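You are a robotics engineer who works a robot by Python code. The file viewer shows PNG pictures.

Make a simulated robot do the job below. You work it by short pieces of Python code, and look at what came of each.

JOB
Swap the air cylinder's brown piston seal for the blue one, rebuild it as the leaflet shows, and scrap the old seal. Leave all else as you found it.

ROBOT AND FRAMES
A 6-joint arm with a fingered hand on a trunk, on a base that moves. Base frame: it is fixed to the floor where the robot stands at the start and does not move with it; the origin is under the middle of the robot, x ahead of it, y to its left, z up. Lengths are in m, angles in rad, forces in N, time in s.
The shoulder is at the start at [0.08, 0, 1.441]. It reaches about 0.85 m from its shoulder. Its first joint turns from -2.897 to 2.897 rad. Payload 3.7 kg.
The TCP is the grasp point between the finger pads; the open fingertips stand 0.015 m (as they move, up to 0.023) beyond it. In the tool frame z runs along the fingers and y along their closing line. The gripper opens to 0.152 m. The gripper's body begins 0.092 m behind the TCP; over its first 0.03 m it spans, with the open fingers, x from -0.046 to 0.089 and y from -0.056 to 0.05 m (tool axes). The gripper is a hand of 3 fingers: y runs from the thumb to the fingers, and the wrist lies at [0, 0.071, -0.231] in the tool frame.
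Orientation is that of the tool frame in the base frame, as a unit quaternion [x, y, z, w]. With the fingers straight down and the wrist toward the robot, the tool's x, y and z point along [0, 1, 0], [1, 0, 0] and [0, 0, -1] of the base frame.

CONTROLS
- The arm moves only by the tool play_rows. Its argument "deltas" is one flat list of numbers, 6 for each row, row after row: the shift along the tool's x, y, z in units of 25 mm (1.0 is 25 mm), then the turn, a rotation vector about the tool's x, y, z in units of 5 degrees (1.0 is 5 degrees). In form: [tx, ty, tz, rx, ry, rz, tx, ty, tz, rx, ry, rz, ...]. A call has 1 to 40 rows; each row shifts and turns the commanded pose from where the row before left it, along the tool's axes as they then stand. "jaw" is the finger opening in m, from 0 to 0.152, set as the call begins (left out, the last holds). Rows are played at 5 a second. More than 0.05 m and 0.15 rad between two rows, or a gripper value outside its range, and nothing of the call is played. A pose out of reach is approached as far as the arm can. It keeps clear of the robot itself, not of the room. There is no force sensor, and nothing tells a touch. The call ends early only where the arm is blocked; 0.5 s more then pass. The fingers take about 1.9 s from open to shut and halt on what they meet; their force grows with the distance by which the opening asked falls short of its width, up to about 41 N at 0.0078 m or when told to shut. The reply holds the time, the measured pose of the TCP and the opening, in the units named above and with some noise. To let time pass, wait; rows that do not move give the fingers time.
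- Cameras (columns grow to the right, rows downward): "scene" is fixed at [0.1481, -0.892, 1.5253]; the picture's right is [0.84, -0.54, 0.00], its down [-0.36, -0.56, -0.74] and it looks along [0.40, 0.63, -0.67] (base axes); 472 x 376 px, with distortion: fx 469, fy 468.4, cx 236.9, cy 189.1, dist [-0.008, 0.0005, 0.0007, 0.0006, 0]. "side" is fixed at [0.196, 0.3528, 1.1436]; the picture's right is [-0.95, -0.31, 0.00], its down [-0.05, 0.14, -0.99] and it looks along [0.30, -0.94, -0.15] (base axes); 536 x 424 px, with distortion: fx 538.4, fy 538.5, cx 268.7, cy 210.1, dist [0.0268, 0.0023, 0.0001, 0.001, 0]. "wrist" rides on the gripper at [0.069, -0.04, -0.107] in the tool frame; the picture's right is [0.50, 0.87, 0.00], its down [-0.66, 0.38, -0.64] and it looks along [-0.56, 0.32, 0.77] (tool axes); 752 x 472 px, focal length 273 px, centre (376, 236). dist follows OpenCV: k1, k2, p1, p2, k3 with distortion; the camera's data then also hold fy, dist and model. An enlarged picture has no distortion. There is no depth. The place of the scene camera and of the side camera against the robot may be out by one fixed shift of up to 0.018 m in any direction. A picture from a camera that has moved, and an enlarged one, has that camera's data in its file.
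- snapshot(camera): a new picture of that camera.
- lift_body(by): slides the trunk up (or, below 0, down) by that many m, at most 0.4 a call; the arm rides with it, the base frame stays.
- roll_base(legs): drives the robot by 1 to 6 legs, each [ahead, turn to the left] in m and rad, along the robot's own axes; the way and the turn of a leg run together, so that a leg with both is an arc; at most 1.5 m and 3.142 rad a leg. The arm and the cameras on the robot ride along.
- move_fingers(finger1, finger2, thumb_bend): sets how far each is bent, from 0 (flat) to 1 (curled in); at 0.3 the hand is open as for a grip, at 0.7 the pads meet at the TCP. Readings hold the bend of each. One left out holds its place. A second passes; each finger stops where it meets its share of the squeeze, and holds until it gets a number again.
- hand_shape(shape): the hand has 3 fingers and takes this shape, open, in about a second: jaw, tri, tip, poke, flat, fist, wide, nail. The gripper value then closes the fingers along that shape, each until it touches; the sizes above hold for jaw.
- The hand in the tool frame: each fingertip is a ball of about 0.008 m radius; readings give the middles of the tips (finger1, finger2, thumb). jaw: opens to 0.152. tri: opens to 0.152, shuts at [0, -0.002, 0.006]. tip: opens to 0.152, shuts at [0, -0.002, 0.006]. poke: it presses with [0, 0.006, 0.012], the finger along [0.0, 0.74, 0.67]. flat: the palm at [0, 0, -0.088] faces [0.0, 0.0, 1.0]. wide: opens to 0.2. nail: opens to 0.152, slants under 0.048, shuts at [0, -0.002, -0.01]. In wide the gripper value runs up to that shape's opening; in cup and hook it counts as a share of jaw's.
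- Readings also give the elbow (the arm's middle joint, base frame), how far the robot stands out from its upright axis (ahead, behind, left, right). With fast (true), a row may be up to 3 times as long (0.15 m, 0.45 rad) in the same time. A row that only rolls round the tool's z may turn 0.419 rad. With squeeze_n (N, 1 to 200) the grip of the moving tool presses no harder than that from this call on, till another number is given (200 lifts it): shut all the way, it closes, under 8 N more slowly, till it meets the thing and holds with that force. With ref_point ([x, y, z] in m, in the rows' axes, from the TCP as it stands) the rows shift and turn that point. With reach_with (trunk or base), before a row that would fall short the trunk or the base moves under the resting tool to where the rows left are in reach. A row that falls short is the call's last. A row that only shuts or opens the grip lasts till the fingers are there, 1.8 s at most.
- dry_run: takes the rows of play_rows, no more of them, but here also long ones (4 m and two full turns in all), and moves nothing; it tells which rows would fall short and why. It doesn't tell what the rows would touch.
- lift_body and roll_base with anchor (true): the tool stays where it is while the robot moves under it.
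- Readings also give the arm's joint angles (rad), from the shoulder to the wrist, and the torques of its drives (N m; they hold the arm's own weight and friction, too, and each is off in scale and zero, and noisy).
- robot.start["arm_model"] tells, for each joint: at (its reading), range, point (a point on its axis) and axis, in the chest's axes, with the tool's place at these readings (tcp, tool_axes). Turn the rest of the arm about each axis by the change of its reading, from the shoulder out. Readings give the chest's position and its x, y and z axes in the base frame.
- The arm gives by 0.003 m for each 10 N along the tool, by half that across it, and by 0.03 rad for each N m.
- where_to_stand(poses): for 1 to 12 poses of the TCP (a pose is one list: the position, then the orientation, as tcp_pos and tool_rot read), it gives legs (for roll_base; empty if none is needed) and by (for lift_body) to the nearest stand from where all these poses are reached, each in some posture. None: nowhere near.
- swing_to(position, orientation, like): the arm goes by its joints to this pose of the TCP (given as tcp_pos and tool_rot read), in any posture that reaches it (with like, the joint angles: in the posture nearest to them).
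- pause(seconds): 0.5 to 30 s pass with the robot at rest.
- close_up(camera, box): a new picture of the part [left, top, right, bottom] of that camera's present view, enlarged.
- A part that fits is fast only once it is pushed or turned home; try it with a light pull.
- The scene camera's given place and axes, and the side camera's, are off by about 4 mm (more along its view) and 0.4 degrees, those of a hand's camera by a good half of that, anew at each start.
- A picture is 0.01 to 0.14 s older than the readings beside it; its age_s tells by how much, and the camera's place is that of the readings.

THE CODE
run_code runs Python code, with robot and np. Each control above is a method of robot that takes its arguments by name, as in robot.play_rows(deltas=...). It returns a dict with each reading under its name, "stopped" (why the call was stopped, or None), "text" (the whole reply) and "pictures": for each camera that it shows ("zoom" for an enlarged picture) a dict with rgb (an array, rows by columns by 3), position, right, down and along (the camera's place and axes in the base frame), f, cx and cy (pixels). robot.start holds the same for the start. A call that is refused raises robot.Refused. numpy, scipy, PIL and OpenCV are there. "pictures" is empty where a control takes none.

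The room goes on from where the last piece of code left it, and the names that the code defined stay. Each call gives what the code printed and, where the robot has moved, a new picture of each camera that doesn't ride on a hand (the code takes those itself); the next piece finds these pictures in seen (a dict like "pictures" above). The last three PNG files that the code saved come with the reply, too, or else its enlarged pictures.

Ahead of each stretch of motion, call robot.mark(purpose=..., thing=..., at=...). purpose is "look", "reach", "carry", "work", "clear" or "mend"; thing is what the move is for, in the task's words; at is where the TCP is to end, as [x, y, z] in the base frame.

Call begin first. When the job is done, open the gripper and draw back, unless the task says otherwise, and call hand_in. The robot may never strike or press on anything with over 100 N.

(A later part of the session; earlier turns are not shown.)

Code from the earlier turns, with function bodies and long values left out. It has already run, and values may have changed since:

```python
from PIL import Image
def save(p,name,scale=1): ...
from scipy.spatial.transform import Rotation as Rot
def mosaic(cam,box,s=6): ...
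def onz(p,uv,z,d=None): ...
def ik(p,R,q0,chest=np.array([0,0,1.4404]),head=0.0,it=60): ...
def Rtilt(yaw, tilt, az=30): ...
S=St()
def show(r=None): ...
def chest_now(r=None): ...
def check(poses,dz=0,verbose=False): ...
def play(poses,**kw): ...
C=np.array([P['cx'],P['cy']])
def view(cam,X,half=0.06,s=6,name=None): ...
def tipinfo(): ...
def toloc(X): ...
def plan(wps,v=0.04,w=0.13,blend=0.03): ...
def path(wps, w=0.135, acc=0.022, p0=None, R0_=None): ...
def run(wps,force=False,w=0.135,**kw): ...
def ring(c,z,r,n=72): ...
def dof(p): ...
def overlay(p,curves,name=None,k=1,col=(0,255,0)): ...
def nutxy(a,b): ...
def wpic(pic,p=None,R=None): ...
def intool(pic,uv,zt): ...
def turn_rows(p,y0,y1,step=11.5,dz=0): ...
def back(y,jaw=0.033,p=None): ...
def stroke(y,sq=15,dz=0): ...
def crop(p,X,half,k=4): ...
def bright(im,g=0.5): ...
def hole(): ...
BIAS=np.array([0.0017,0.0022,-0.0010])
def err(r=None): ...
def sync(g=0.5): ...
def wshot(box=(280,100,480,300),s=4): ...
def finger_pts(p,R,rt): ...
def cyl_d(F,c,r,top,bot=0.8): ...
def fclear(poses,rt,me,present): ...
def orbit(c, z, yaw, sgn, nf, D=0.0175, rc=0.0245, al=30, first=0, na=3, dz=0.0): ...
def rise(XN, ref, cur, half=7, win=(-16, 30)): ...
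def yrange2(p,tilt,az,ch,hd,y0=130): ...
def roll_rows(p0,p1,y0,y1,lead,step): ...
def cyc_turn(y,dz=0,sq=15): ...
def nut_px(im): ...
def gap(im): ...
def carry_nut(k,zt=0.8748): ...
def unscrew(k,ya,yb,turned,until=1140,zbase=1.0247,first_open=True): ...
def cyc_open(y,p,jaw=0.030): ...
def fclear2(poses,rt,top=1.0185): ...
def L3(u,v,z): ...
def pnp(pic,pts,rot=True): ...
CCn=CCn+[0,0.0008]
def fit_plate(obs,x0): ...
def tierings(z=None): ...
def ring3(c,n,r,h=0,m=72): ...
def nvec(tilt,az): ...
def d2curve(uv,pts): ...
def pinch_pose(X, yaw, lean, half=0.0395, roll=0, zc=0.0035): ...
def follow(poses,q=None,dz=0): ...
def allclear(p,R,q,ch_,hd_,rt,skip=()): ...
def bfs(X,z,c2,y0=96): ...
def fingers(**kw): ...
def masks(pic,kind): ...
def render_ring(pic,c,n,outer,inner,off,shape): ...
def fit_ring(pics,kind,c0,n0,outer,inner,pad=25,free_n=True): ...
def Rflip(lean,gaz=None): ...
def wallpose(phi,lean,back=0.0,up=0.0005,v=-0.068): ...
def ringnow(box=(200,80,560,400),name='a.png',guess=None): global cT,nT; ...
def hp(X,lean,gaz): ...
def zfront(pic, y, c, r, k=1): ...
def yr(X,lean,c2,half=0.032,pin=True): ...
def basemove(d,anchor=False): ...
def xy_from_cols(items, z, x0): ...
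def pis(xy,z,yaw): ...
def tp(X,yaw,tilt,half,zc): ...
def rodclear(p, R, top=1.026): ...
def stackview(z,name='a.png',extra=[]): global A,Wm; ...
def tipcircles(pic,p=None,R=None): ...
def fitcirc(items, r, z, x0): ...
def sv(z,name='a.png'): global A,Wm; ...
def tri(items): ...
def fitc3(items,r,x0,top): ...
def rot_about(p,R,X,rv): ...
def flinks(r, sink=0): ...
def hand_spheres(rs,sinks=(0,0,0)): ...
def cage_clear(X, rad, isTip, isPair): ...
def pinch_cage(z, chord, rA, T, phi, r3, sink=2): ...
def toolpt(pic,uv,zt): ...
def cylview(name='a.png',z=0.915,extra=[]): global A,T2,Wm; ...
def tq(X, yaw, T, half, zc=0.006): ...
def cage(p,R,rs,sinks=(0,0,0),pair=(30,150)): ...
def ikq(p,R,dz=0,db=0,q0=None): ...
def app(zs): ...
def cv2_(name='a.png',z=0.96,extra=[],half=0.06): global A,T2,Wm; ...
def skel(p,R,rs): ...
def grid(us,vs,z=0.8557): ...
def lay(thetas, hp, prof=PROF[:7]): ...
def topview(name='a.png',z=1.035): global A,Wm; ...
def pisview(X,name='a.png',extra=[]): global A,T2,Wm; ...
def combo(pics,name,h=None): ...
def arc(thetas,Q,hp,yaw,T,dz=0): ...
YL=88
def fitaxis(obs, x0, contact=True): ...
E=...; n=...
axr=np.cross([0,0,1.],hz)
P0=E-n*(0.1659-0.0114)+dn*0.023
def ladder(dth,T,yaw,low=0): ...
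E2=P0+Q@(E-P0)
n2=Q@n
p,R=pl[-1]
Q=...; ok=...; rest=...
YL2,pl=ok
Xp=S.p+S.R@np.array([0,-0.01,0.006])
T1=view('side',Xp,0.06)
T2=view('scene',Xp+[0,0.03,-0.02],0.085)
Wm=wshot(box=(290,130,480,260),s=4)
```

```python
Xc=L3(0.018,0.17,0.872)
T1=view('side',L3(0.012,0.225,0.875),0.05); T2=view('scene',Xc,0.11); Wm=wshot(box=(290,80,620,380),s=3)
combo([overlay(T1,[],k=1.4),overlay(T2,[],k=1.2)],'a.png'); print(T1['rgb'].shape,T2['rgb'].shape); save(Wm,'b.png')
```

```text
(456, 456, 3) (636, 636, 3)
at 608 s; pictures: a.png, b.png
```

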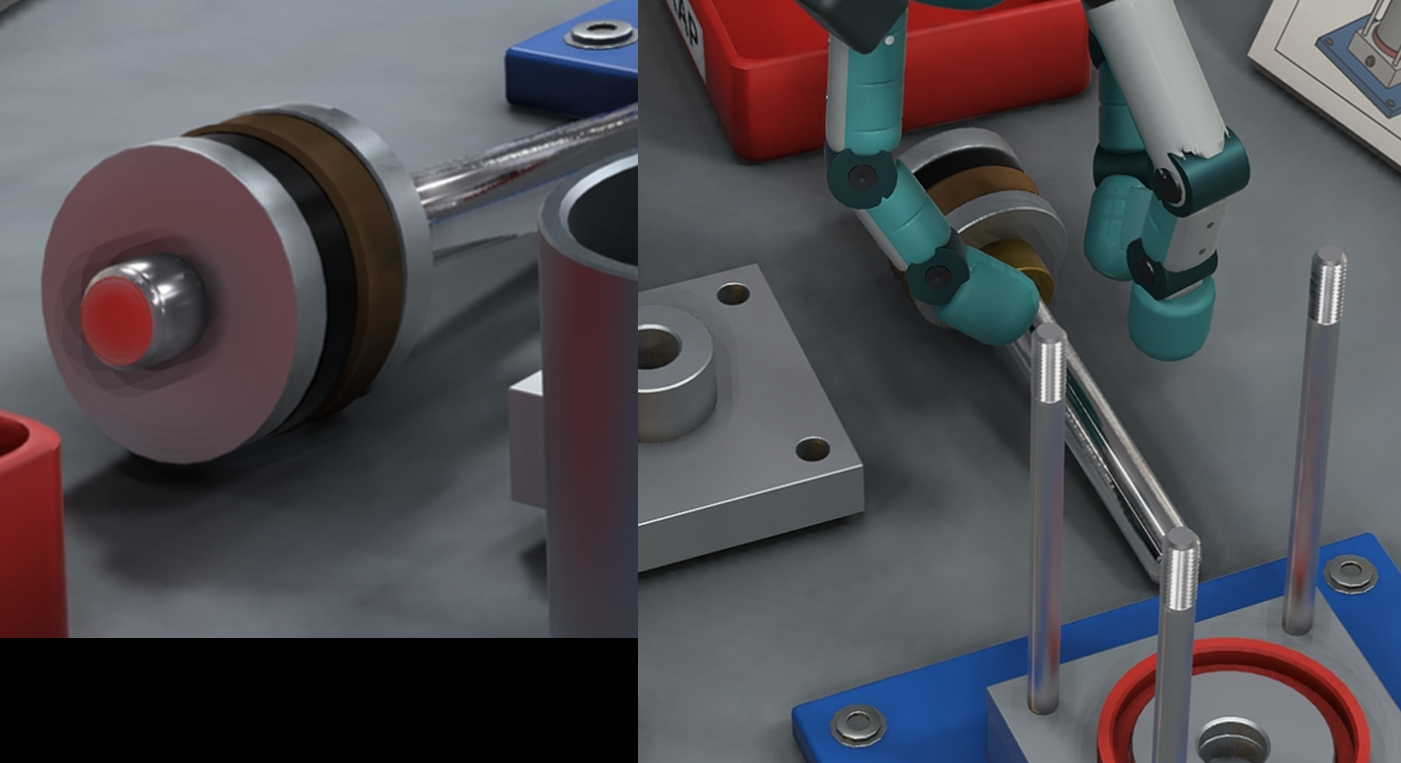

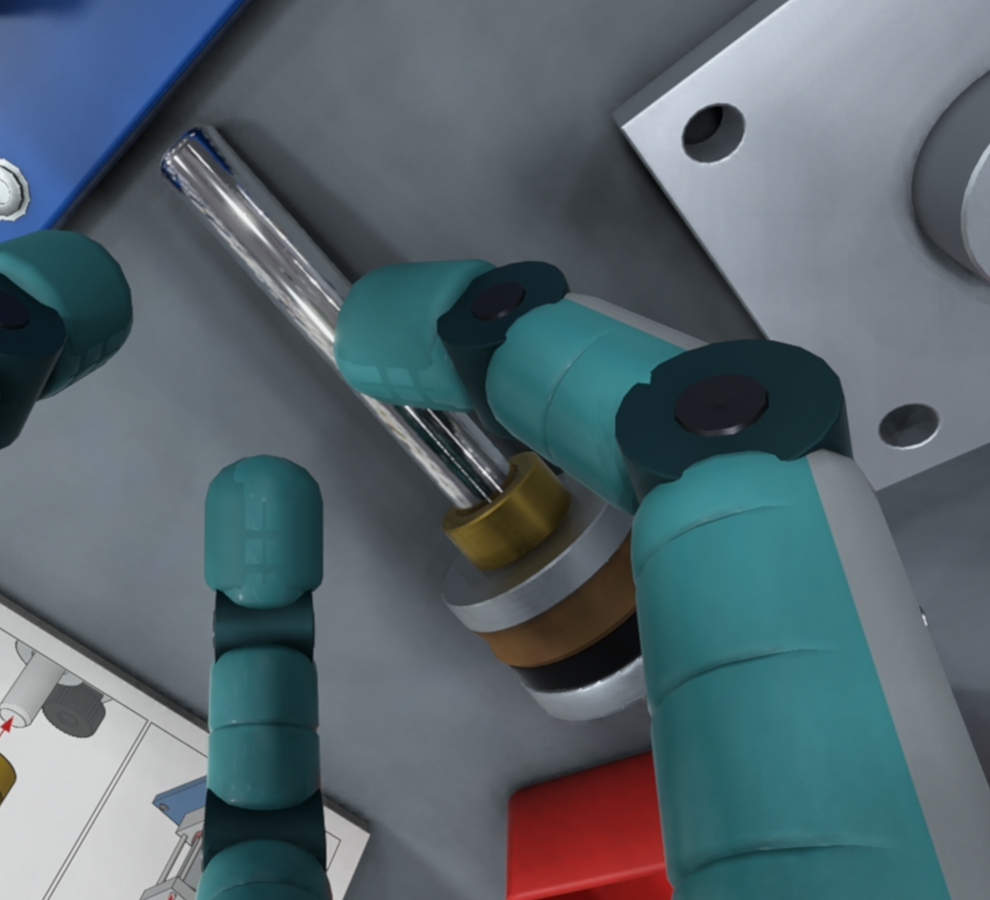

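```python
Xm=L3(0.018,0.17,0.875)
T1=view('side',Xm,0.13,4); T2=view('scene',Xm,0.13,5); Wm=wshot((150,20,650,472),2)
print(T1['rgb'].shape,T2['rgb'].shape,Wm['rgb'].shape)
save(T1,'a.png'); save(T2,'b.png'); save(Wm,'c.png')
```

```text
(740, 740, 3) (630, 630, 3) (904, 1000, 3)
at 608 s; pictures: a.png, b.png, c.png
```

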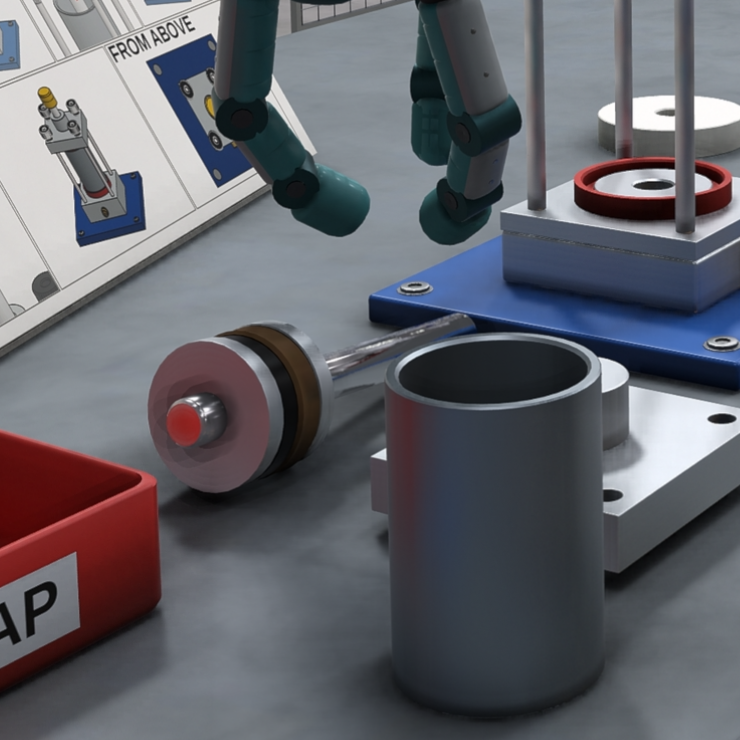

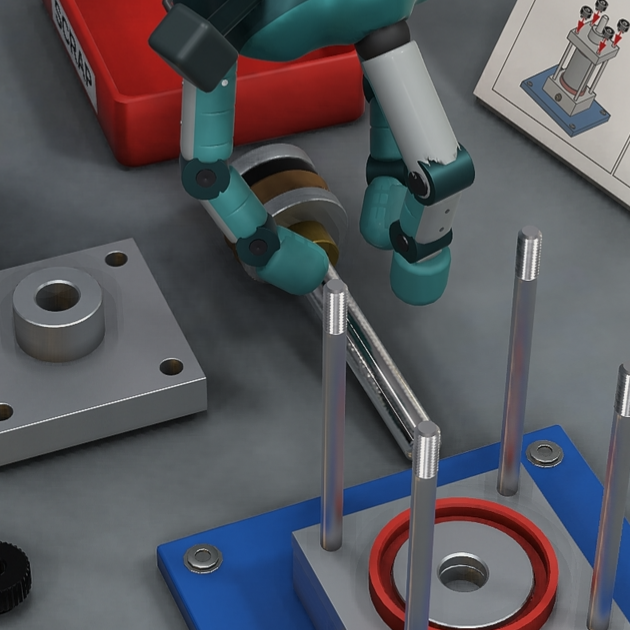

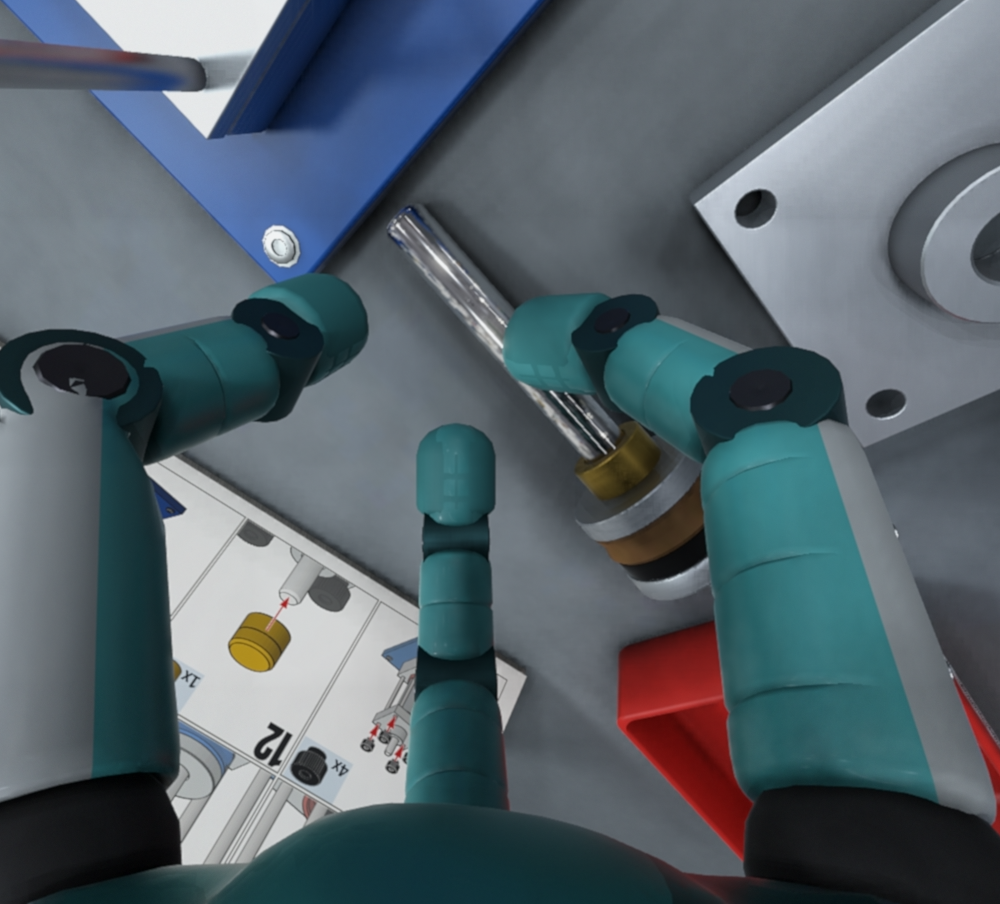

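```python
Wp=wpic(Wm)
x0=np.r_[L3(0.025,0.092,0.863)*1000,98,-95]
E,n=fitaxis([(T1,1,np.array([183,423]),0.1659),(Wp,1,np.array([404,221]),0.0),(Wp,1,np.array([610,449]),0.1052),(T1,1,np.array([468,324]),0.0)],x0)
def circ3(Cc,n,r,N=48):
    a=np.cross(n,[0,0,1.0]); a=a/np.linalg.norm(a) if np.linalg.norm(a)>1e-6 else np.array([1.0,0,0]); b=np.cross(n,a)
    t=np.linspace(0,2*np.pi,N+1); return Cc+r*(np.cos(t)[:,None]*a+np.sin(t)[:,None]*b)
def piscurves(E,n):
    return [circ3(E-n*d,n,r) for d,r in [(0,0.0063),(0.0012,0.0077),(0.1052,0.012),(0.1182,0.012),(0.1182,0.0237),(0.1261,0.0237),(0.1383,0.0242),(0.1545,0.0235),(0.1659,0.0063)]]
combo([overlay(T1,piscurves(E,n)),overlay(T2,piscurves(E,n))],'a.png')
overlay(Wp,piscurves(E,n)+[np.array([L3(-0.082,0.082,0.866),L3(0.082,0.082,0.866)]),np.array([L3(-0.082,0.082,0.8557),L3(0.082,0.082,0.8557)])],'b.png')
for d in (0.1052,0.1182,0.132,0.1659): print(d,toloc(E-n*d).round(4))
print(C,CCn)
```

```text
top [ 0.5428 -0.3694  0.8674] loc [0.0286 0.0953 0.8674] tilt,az [ 96.4 -97.7] res mm [ 0.1  1.3 -0.8 -1.7  0.1  1.1 -0.8  0.7  1.3]
0.1052 [[0.0237 0.1998 0.8791]]
0.1182 [[0.0231 0.2127 0.8805]]
0.132 [[0.0225 0.2264 0.8821]]
0.1659 [[0.0209 0.26   0.8859]]
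[ 0.49749251 -0.45797771] [ 0.49664 -0.45873]
at 608 s; pictures: a.png, b.png
```

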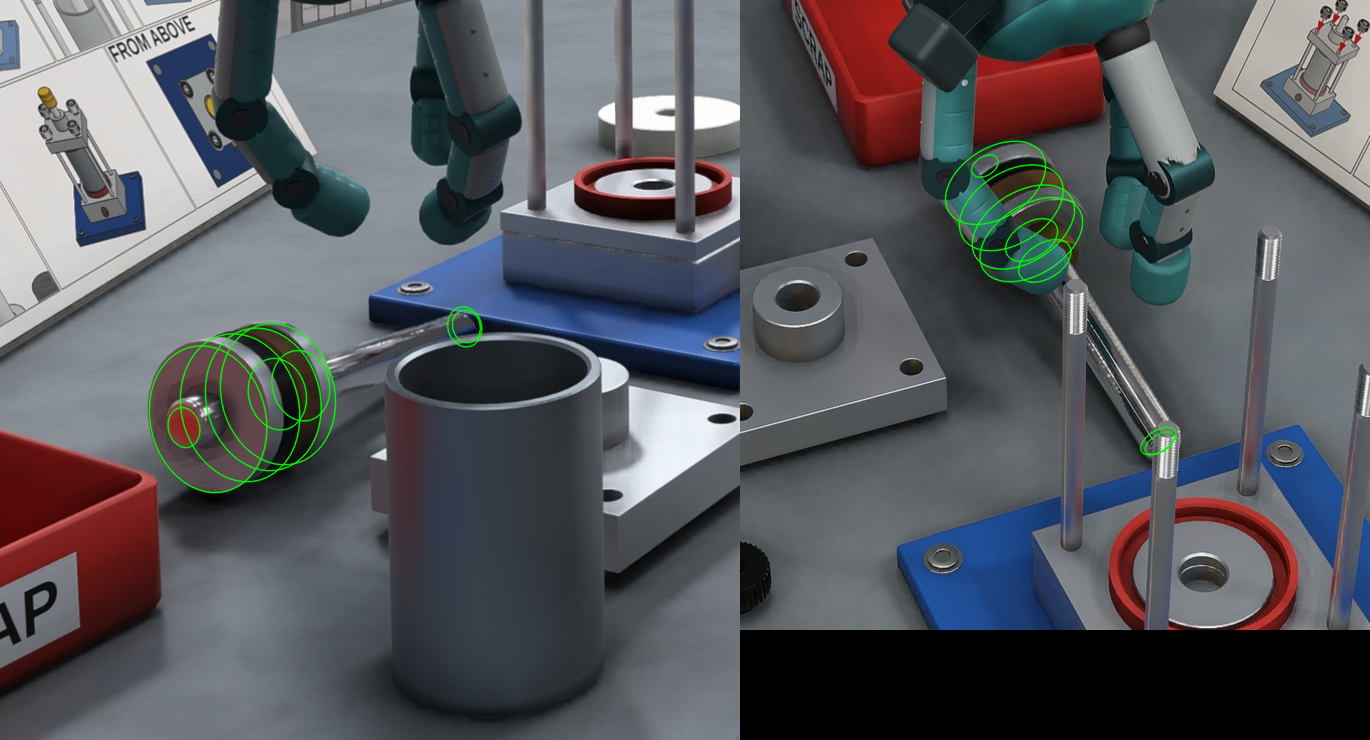

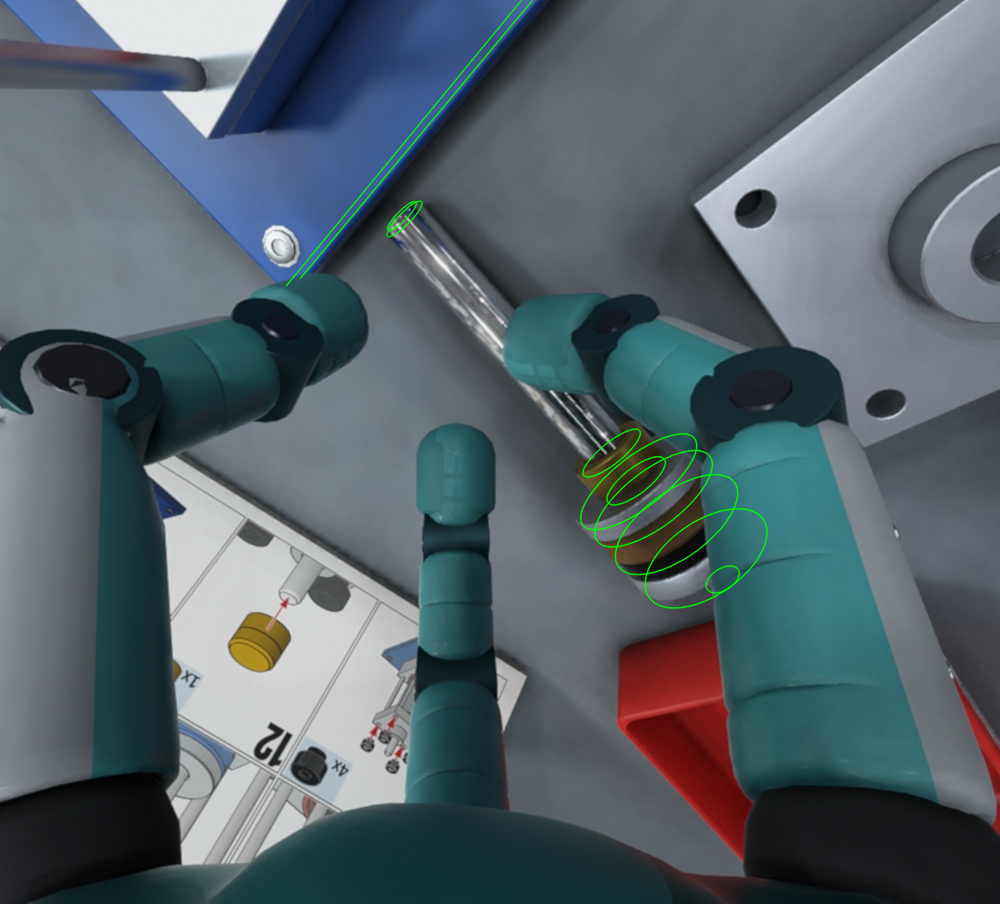

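```python
a=robot.snapshot(camera='scene')['pictures']['scene']; b=robot.snapshot(camera='side')['pictures']['side']
combo([Image.fromarray(a['rgb']).resize((944,752),Image.LANCZOS),Image.fromarray(b['rgb']).resize((965,763),Image.LANCZOS)],'a.png')
m=mosaic('scene',[225,20,445,200],6); save(m,'b.png')
```

```text
at 608 s; pictures: a.png, b.png
```

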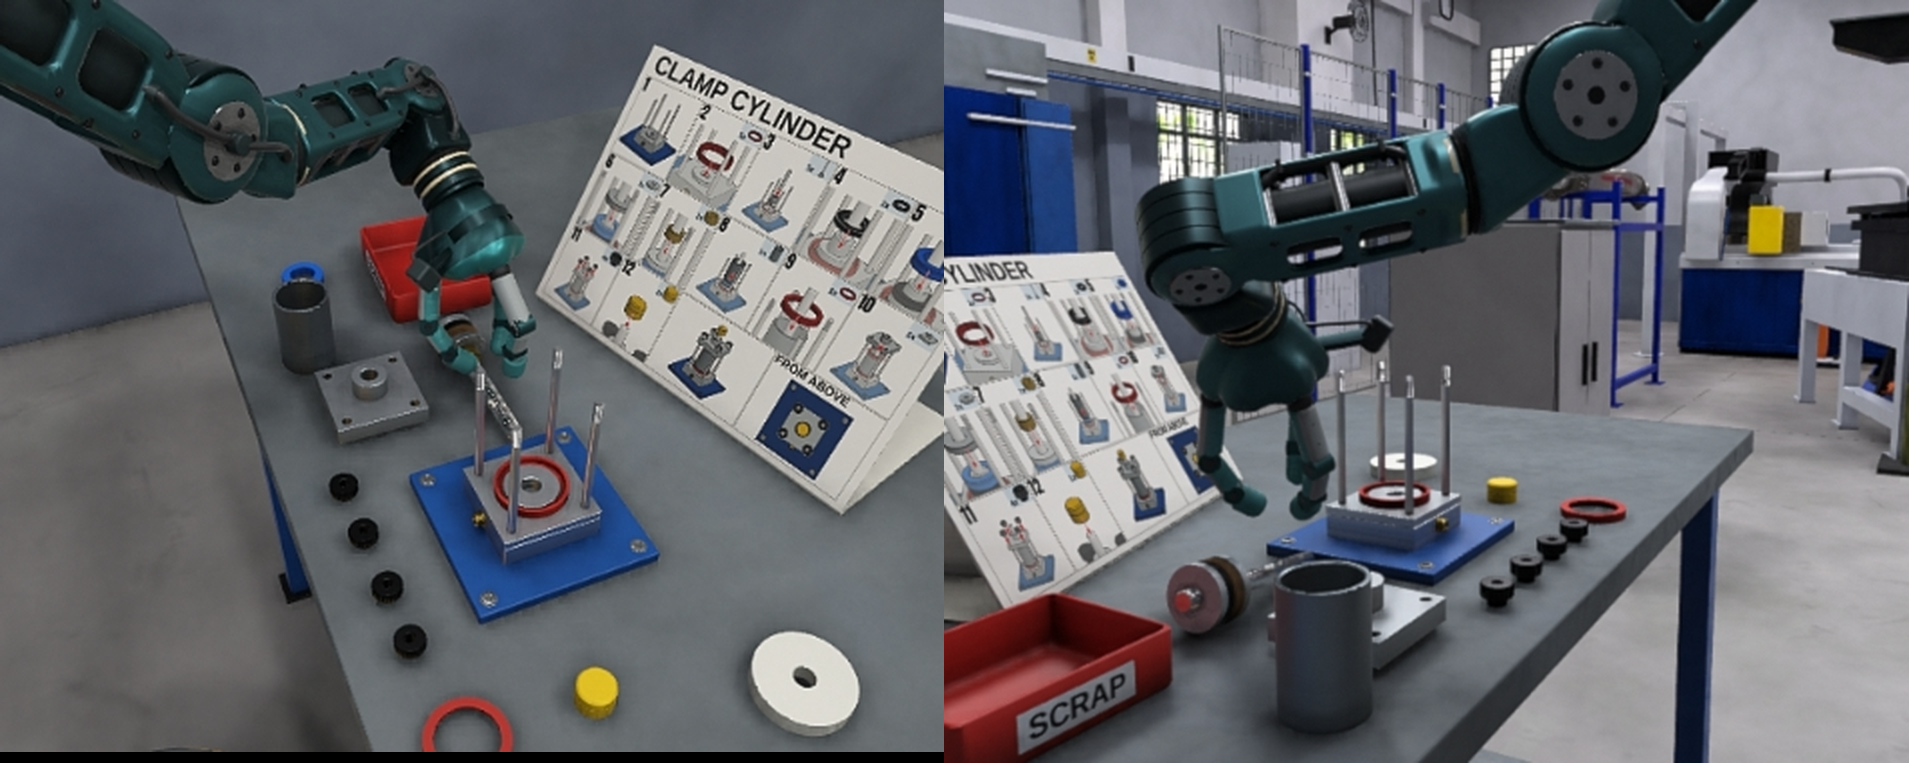

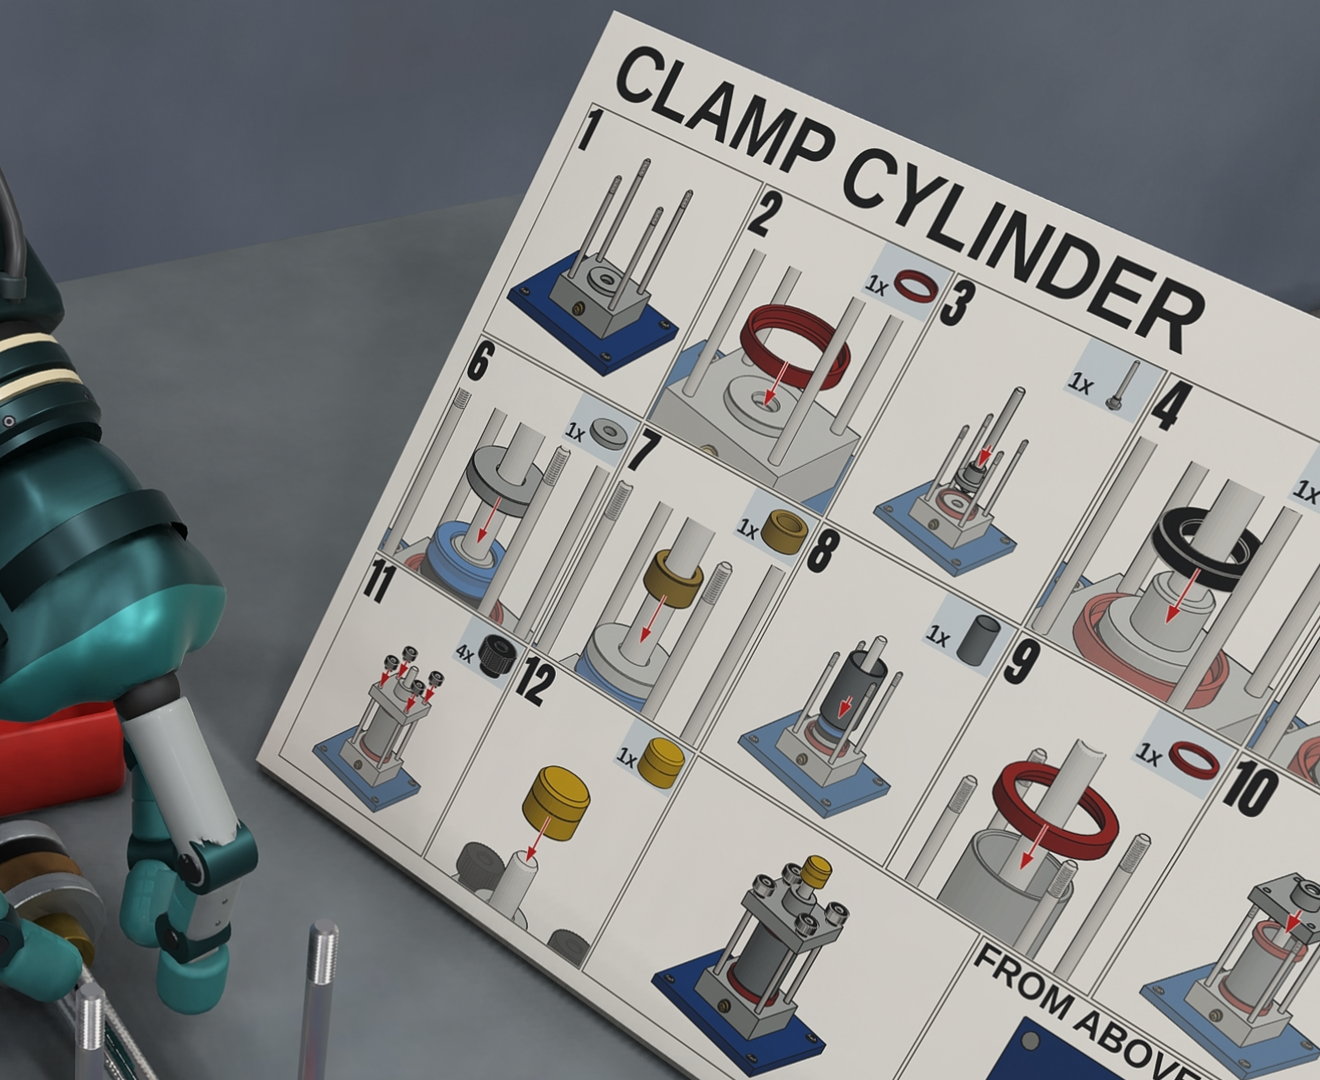

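```python
ch,hd=chest_now()
# bin near wall from the wrist and scene pictures
for uv in [(620,655),(715,625),(622,720)]: print('wrist bin',toloc(onz(Wp,np.array(uv,float),0.892)).round(3),toloc(onz(Wp,np.array(uv,float),0.8557)).round(3))
for uv in [(112,97),(225,67),(355,45)]: print('scene rim',toloc(onz(T2,np.array(uv,float),0.892)).round(3))
for uv in [(125,165),(362,117)]: print('scene foot',toloc(onz(T2,np.array(uv,float),0.8557)).round(3))
for uv in [(157,485)]: print('side rim',toloc(onz(T1,np.array(uv,float),0.892)).round(3))
for uv in [(160,603)]: print('side foot',toloc(onz(T1,np.array(uv,float),0.8557)).round(3))
def t1(X,yaw,T,half,zc=0.006):
    # pinch between thumb and finger1; T>0 leans the body toward their gap (tool azimuth 330)
    R=Rtilt(yaw,T,330); g=np.array([np.cos(np.radians(330)),np.sin(np.radians(330)),0])
    return np.array(X)-R@(g*half/1.732+[0,0,zc]),R
def hs(p,R,rs):
    H=hand_spheres(rs); return np.c_[p+H[:,:3]/1000@R.T,H[:,3]/1000,H[:,4:]]
def boxd(H,u0,u1,v0,v1,z1):
    L=toloc(H[:,:3]); d=np.sqrt(np.maximum(np.maximum(u0-L[:,0],L[:,0]-u1),0)**2+np.maximum(np.maximum(v0-L[:,1],L[:,1]-v1),0)**2+np.maximum(L[:,2]-z1,0)**2)-H[:,3]; return d.min()*1000
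nn=np.array([np.cos(np.radians(7.8))*np.cos(np.radians(-97.7)),np.cos(np.radians(7.8))*np.sin(np.radians(-97.7)),-np.sin(np.radians(7.8))])
XS=E-n*0.132; XS[2]=0.8815
for T in (0,8,15):
    p,R=t1(XS,142.3,T,0.0305); q,e=ik(p+BIAS,R,np.array(S.r['joint angles']),ch,hd,it=200)
    H=hs(p,R,(44,44,44))
    print(T,p.round(4),'z axis',R[:,2].round(2),q.round(2),round(e,4),'bin',boxd(H,-0.02,0.12,0.31,0.46,0.892).round(1),'plate',boxd(H,-0.125,-0.04,0.153,0.237,0.873).round(1),'tips',[toloc(H[i,:3])[0].round(3) for i in (23,47,71)])
print(BIAS)
```

```text
wrist bin [[0.071 0.271 0.892]] [[0.098 0.307 0.856]]
wrist bin [[0.032 0.272 0.892]] [[0.049 0.309 0.856]]
wrist bin [[0.095 0.305 0.892]] [[0.126 0.349 0.856]]
scene rim [[-0.027  0.328  0.892]]
scene rim [[0.028 0.33  0.892]]
scene rim [[0.089 0.323 0.892]]
scene foot [[-0.025  0.323  0.856]]
scene foot [[0.09  0.315 0.856]]
side rim [[-0.02   0.303  0.892]]
side foot [[-0.019  0.303  0.856]]
0 [ 0.5627 -0.2219  0.8875] z axis [ 0.  0. -1.] [-0.8   0.56  0.    0.81 -0.7  -1.14 -1.77] 0.0 bin 3.0 plate 15.8 tips [array([-0.016,  0.22 ,  0.882]), array([0.02 , 0.289, 0.882]), array([0.062, 0.223, 0.882])]
8 [ 0.5626 -0.2229  0.8899] z axis [ 0.02  0.14 -0.99] [-0.74  0.47  0.    0.99 -0.56 -1.1  -1.85] 0.0 bin 9.8 plate 15.4 tips [array([-0.016,  0.22 ,  0.881]), array([0.02 , 0.288, 0.89 ]), array([0.062, 0.223, 0.881])]
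15 [ 0.5625 -0.2241  0.8919] z axis [ 0.03  0.26 -0.97] [-0.68  0.41  0.    1.09 -0.43 -1.05 -1.91] 0.0 bin 14.7 plate 14.9 tips [array([-0.016,  0.22 ,  0.88 ]), array([0.02 , 0.287, 0.898]), array([0.062, 0.223, 0.88 ])]
[ 0.0017  0.0022 -0.001 ]
at 608 s; pictures: none, as the robot has not moved
```

```python
pS,RS=t1(XS,142.3,12,0.0305)
robot.mark(purpose='reach',thing='brown piston seal',at=pS.tolist())
zt=RS[:,2]
run([(np.array([0.553,-0.275,0.948]),Rtilt(122,6,350),0.02,0.025),(pS-zt*0.05,RS,0.015,0.025),(pS-zt*0.018,RS,0,0.012)],jaw=0.074)
Wm=wshot((226,86,526,386),3); Wp=wpic(Wm)
T1=view('side',XS,0.075,6); T2=view('scene',XS,0.075,6)
E=XS+nn*0.132; n=nn
overlay(Wp,piscurves(E,n)+[circ3(XS,n,0.0235)],'b.png'); combo([overlay(T1,[circ3(XS,n,0.0235)]),overlay(T2,[circ3(XS,n,0.0235)])],'a.png')
tipinfo()
```

```text
t 610.6 tcp [ 0.5638 -0.2261  0.9067] yaw 143.2 err mm [ 1.8  1.1 -1.9] deg [ 0.36 -0.21  0.35] w 0.0734 bend [0.51, 0.5, 0.51] chest z 1.4765 stop None
tips r [45.4 45.8 44.8] z [5.8 6.6 5.9] centre(tool) [-0.3  0.5] R 45.3 world(cmd) [ 0.5619 -0.2255  0.9028]
at 611 s; pictures: scene, side, b.png, a.png
```

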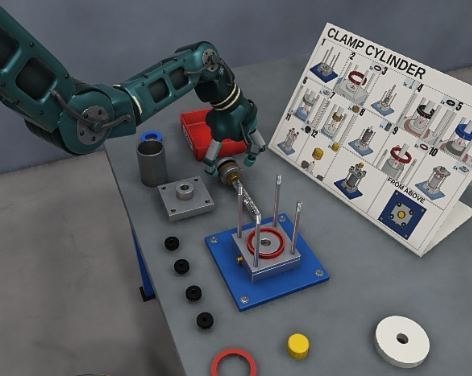

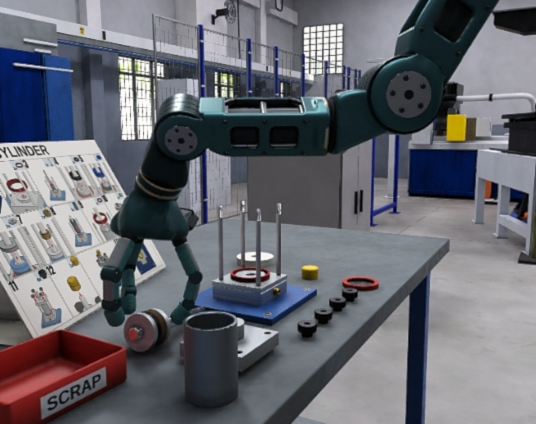

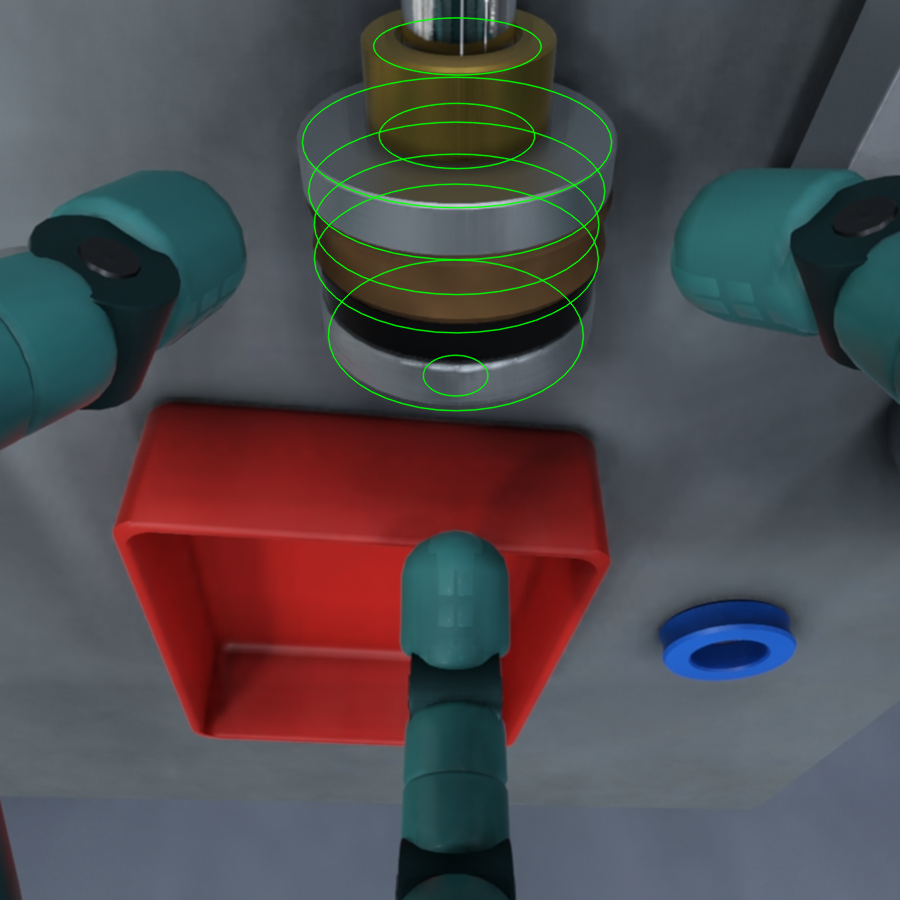

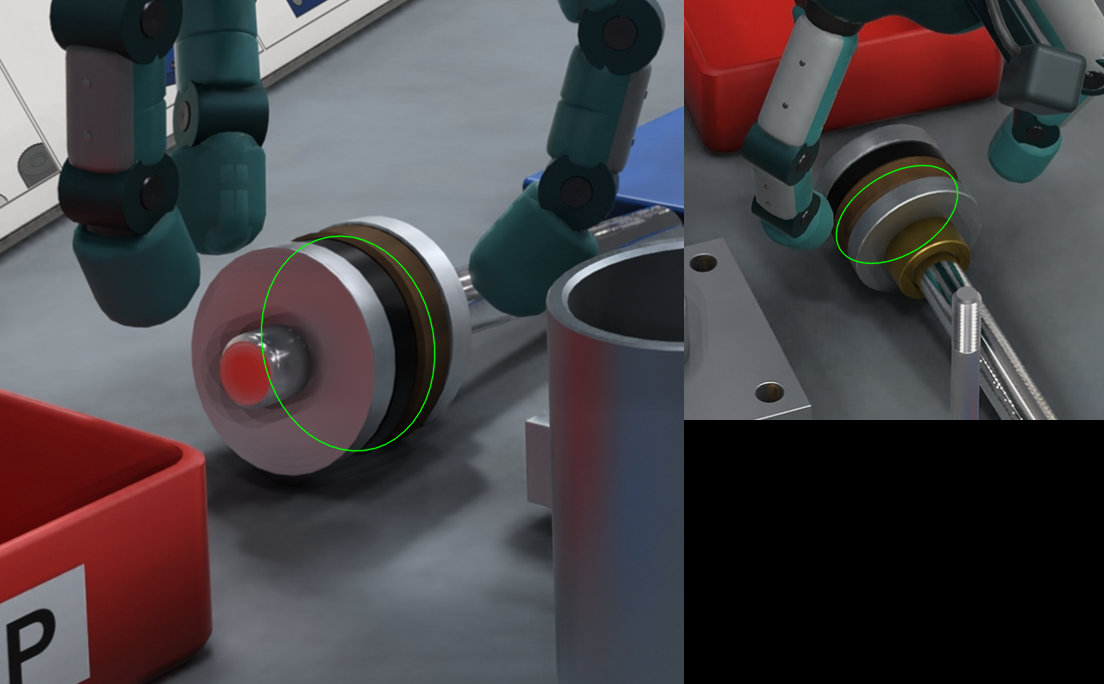

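```python
m=wshot((306,20,456,230),6); save(m,'a.png')
m2=view('scene',XS+nn*0.02,0.035,6); 
Image.fromarray(m2['rgb']).resize((m2['rgb'].shape[1]*4,m2['rgb'].shape[0]*4),Image.LANCZOS).save('b.png')
```

```text
at 611 s; pictures: a.png, b.png
```

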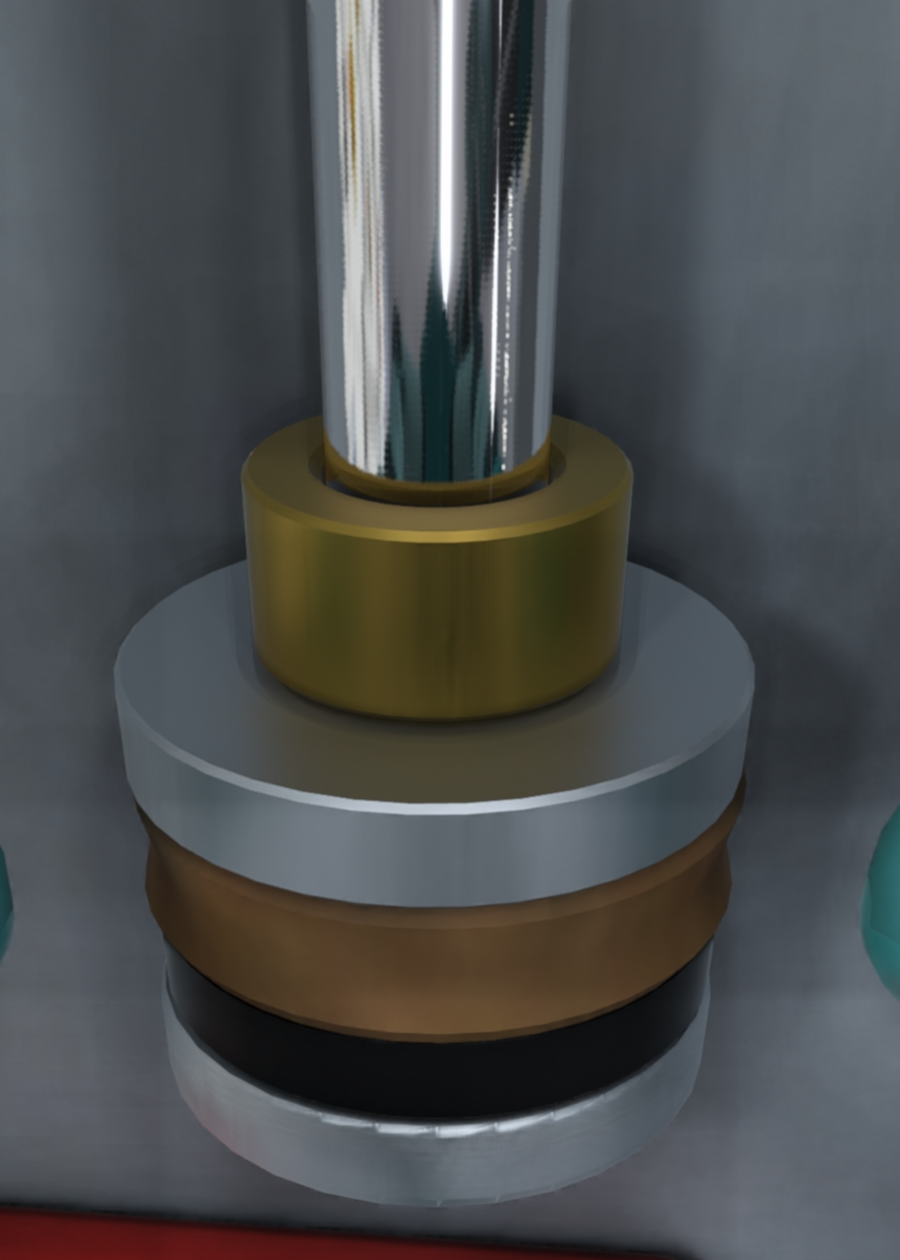

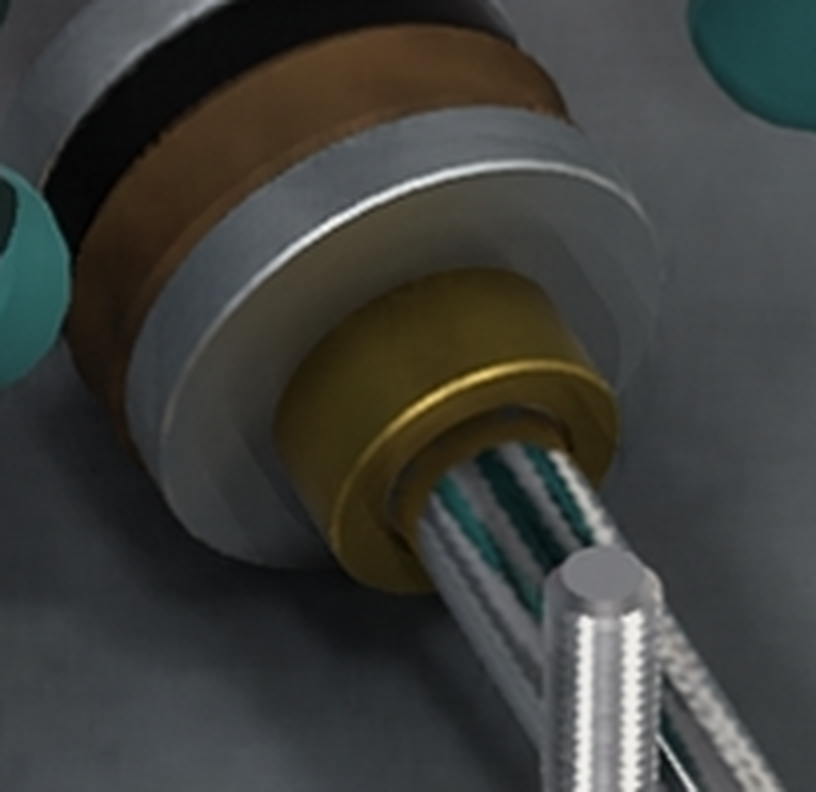

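```python
pS2=pS+np.array([0,0,0.001])
run([(pS2,RS,0,0.008)],squeeze_n=34)
fingers(finger1=0.66,thumb_bend=0.588)
tipinfo()
Wm=wshot((226,86,526,386),3); Wp=wpic(Wm)
T1=view('side',XS,0.075,6)
combo([Wm,T1],'a.png')
print(S.r['joint torques'] if 'joint torques' in S.r else [k for k in S.r])
```

```text
t 611.5 tcp [ 0.5632 -0.2218  0.8906] yaw 143.1 err mm [ 0.7  1.7 -1.4] deg [ 0.31 -0.09  0.21] w 0.0734 bend [0.51, 0.5, 0.51] chest z 1.4765 stop None
t 612.8 tcp [ 0.5634 -0.2219  0.8916] yaw 143.1 err mm [ 0.9  1.6 -0.4] deg [ 0.32 -0.1   0.26] w 0.044 bend [0.53, 0.5, 0.59] chest z 1.4765 stop None
tips mm [[33.5, 20.0, 12.0], [-39.7, 22.9, 6.6], [0.0, -29.1, 6.0]] chord 65.4
tips r [39.  45.8 29.1] z [12.   6.6  6. ] centre(tool) [-3.6  9.3] R 38.6 world(cmd) [ 0.5575 -0.2135  0.8856]
[0.08, 11.74, 0.18, 4.23, -0.01, 0.35, 0.19]
at 613 s; pictures: scene, side, a.png
```

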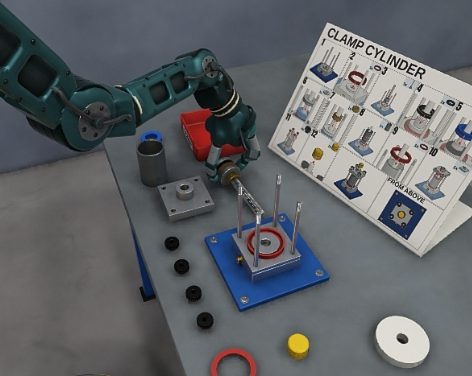

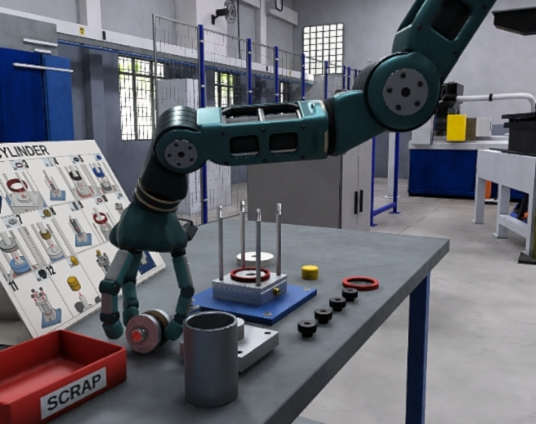

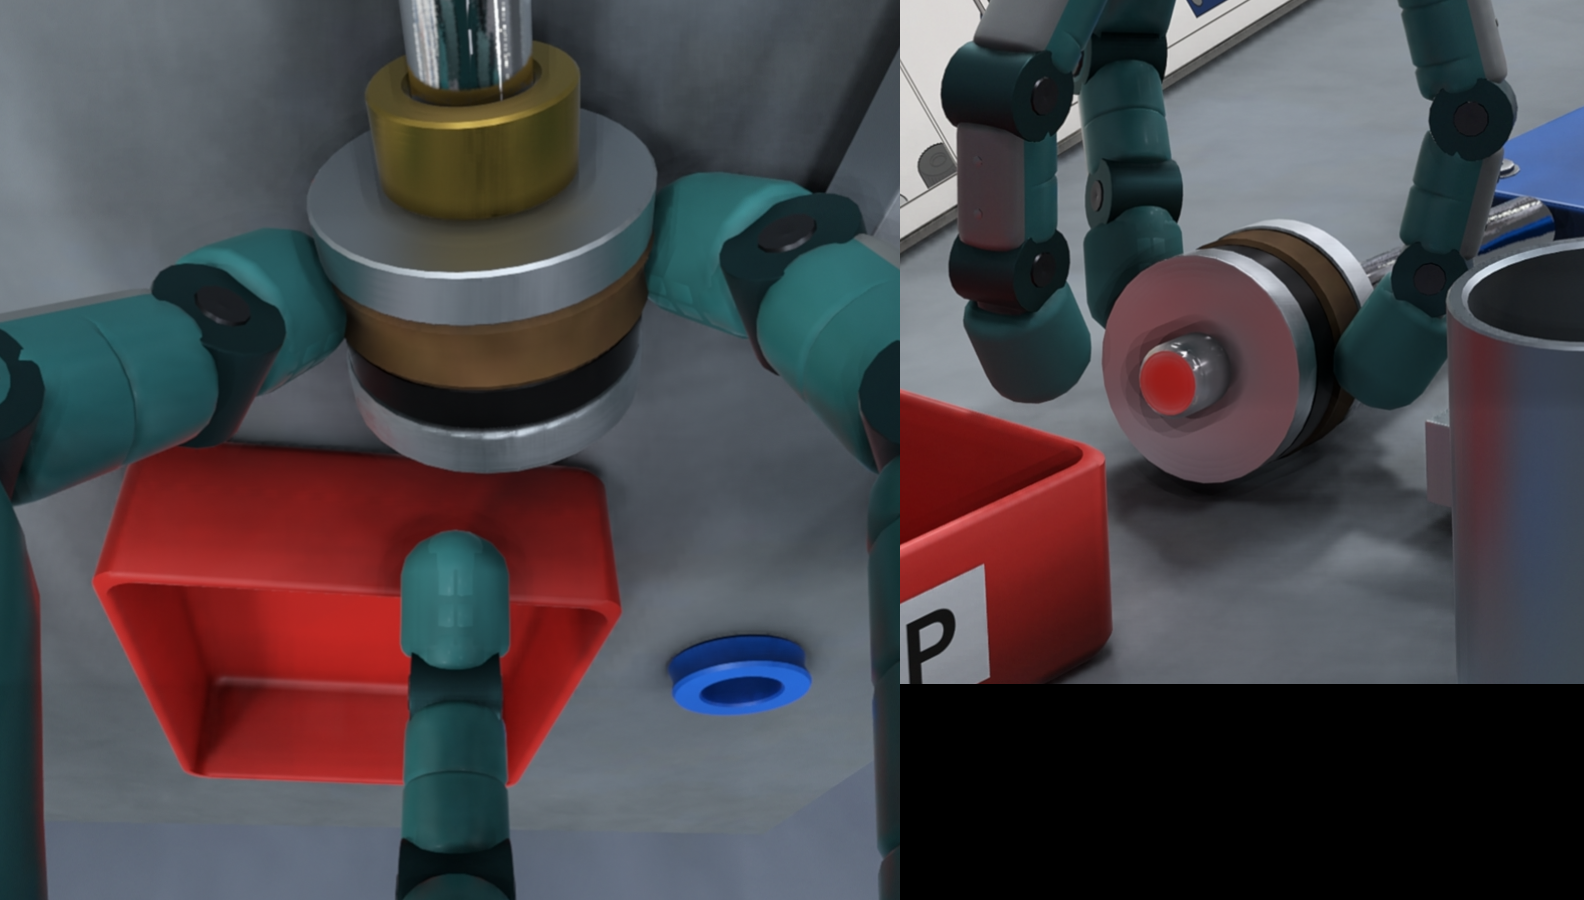

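```python
Xm=L3(0.018,0.17,0.875)
T1=view('side',Xm,0.11,6); T2=view('scene',Xm,0.11,6); Wm=wshot((226,0,526,300),3); Wp=wpic(Wm)
cur=piscurves(E,n)
combo([overlay(T1,cur),overlay(T2,cur)],'a.png'); overlay(Wp,cur,'b.png')
```

```text
at 613 s; pictures: a.png, b.png
```

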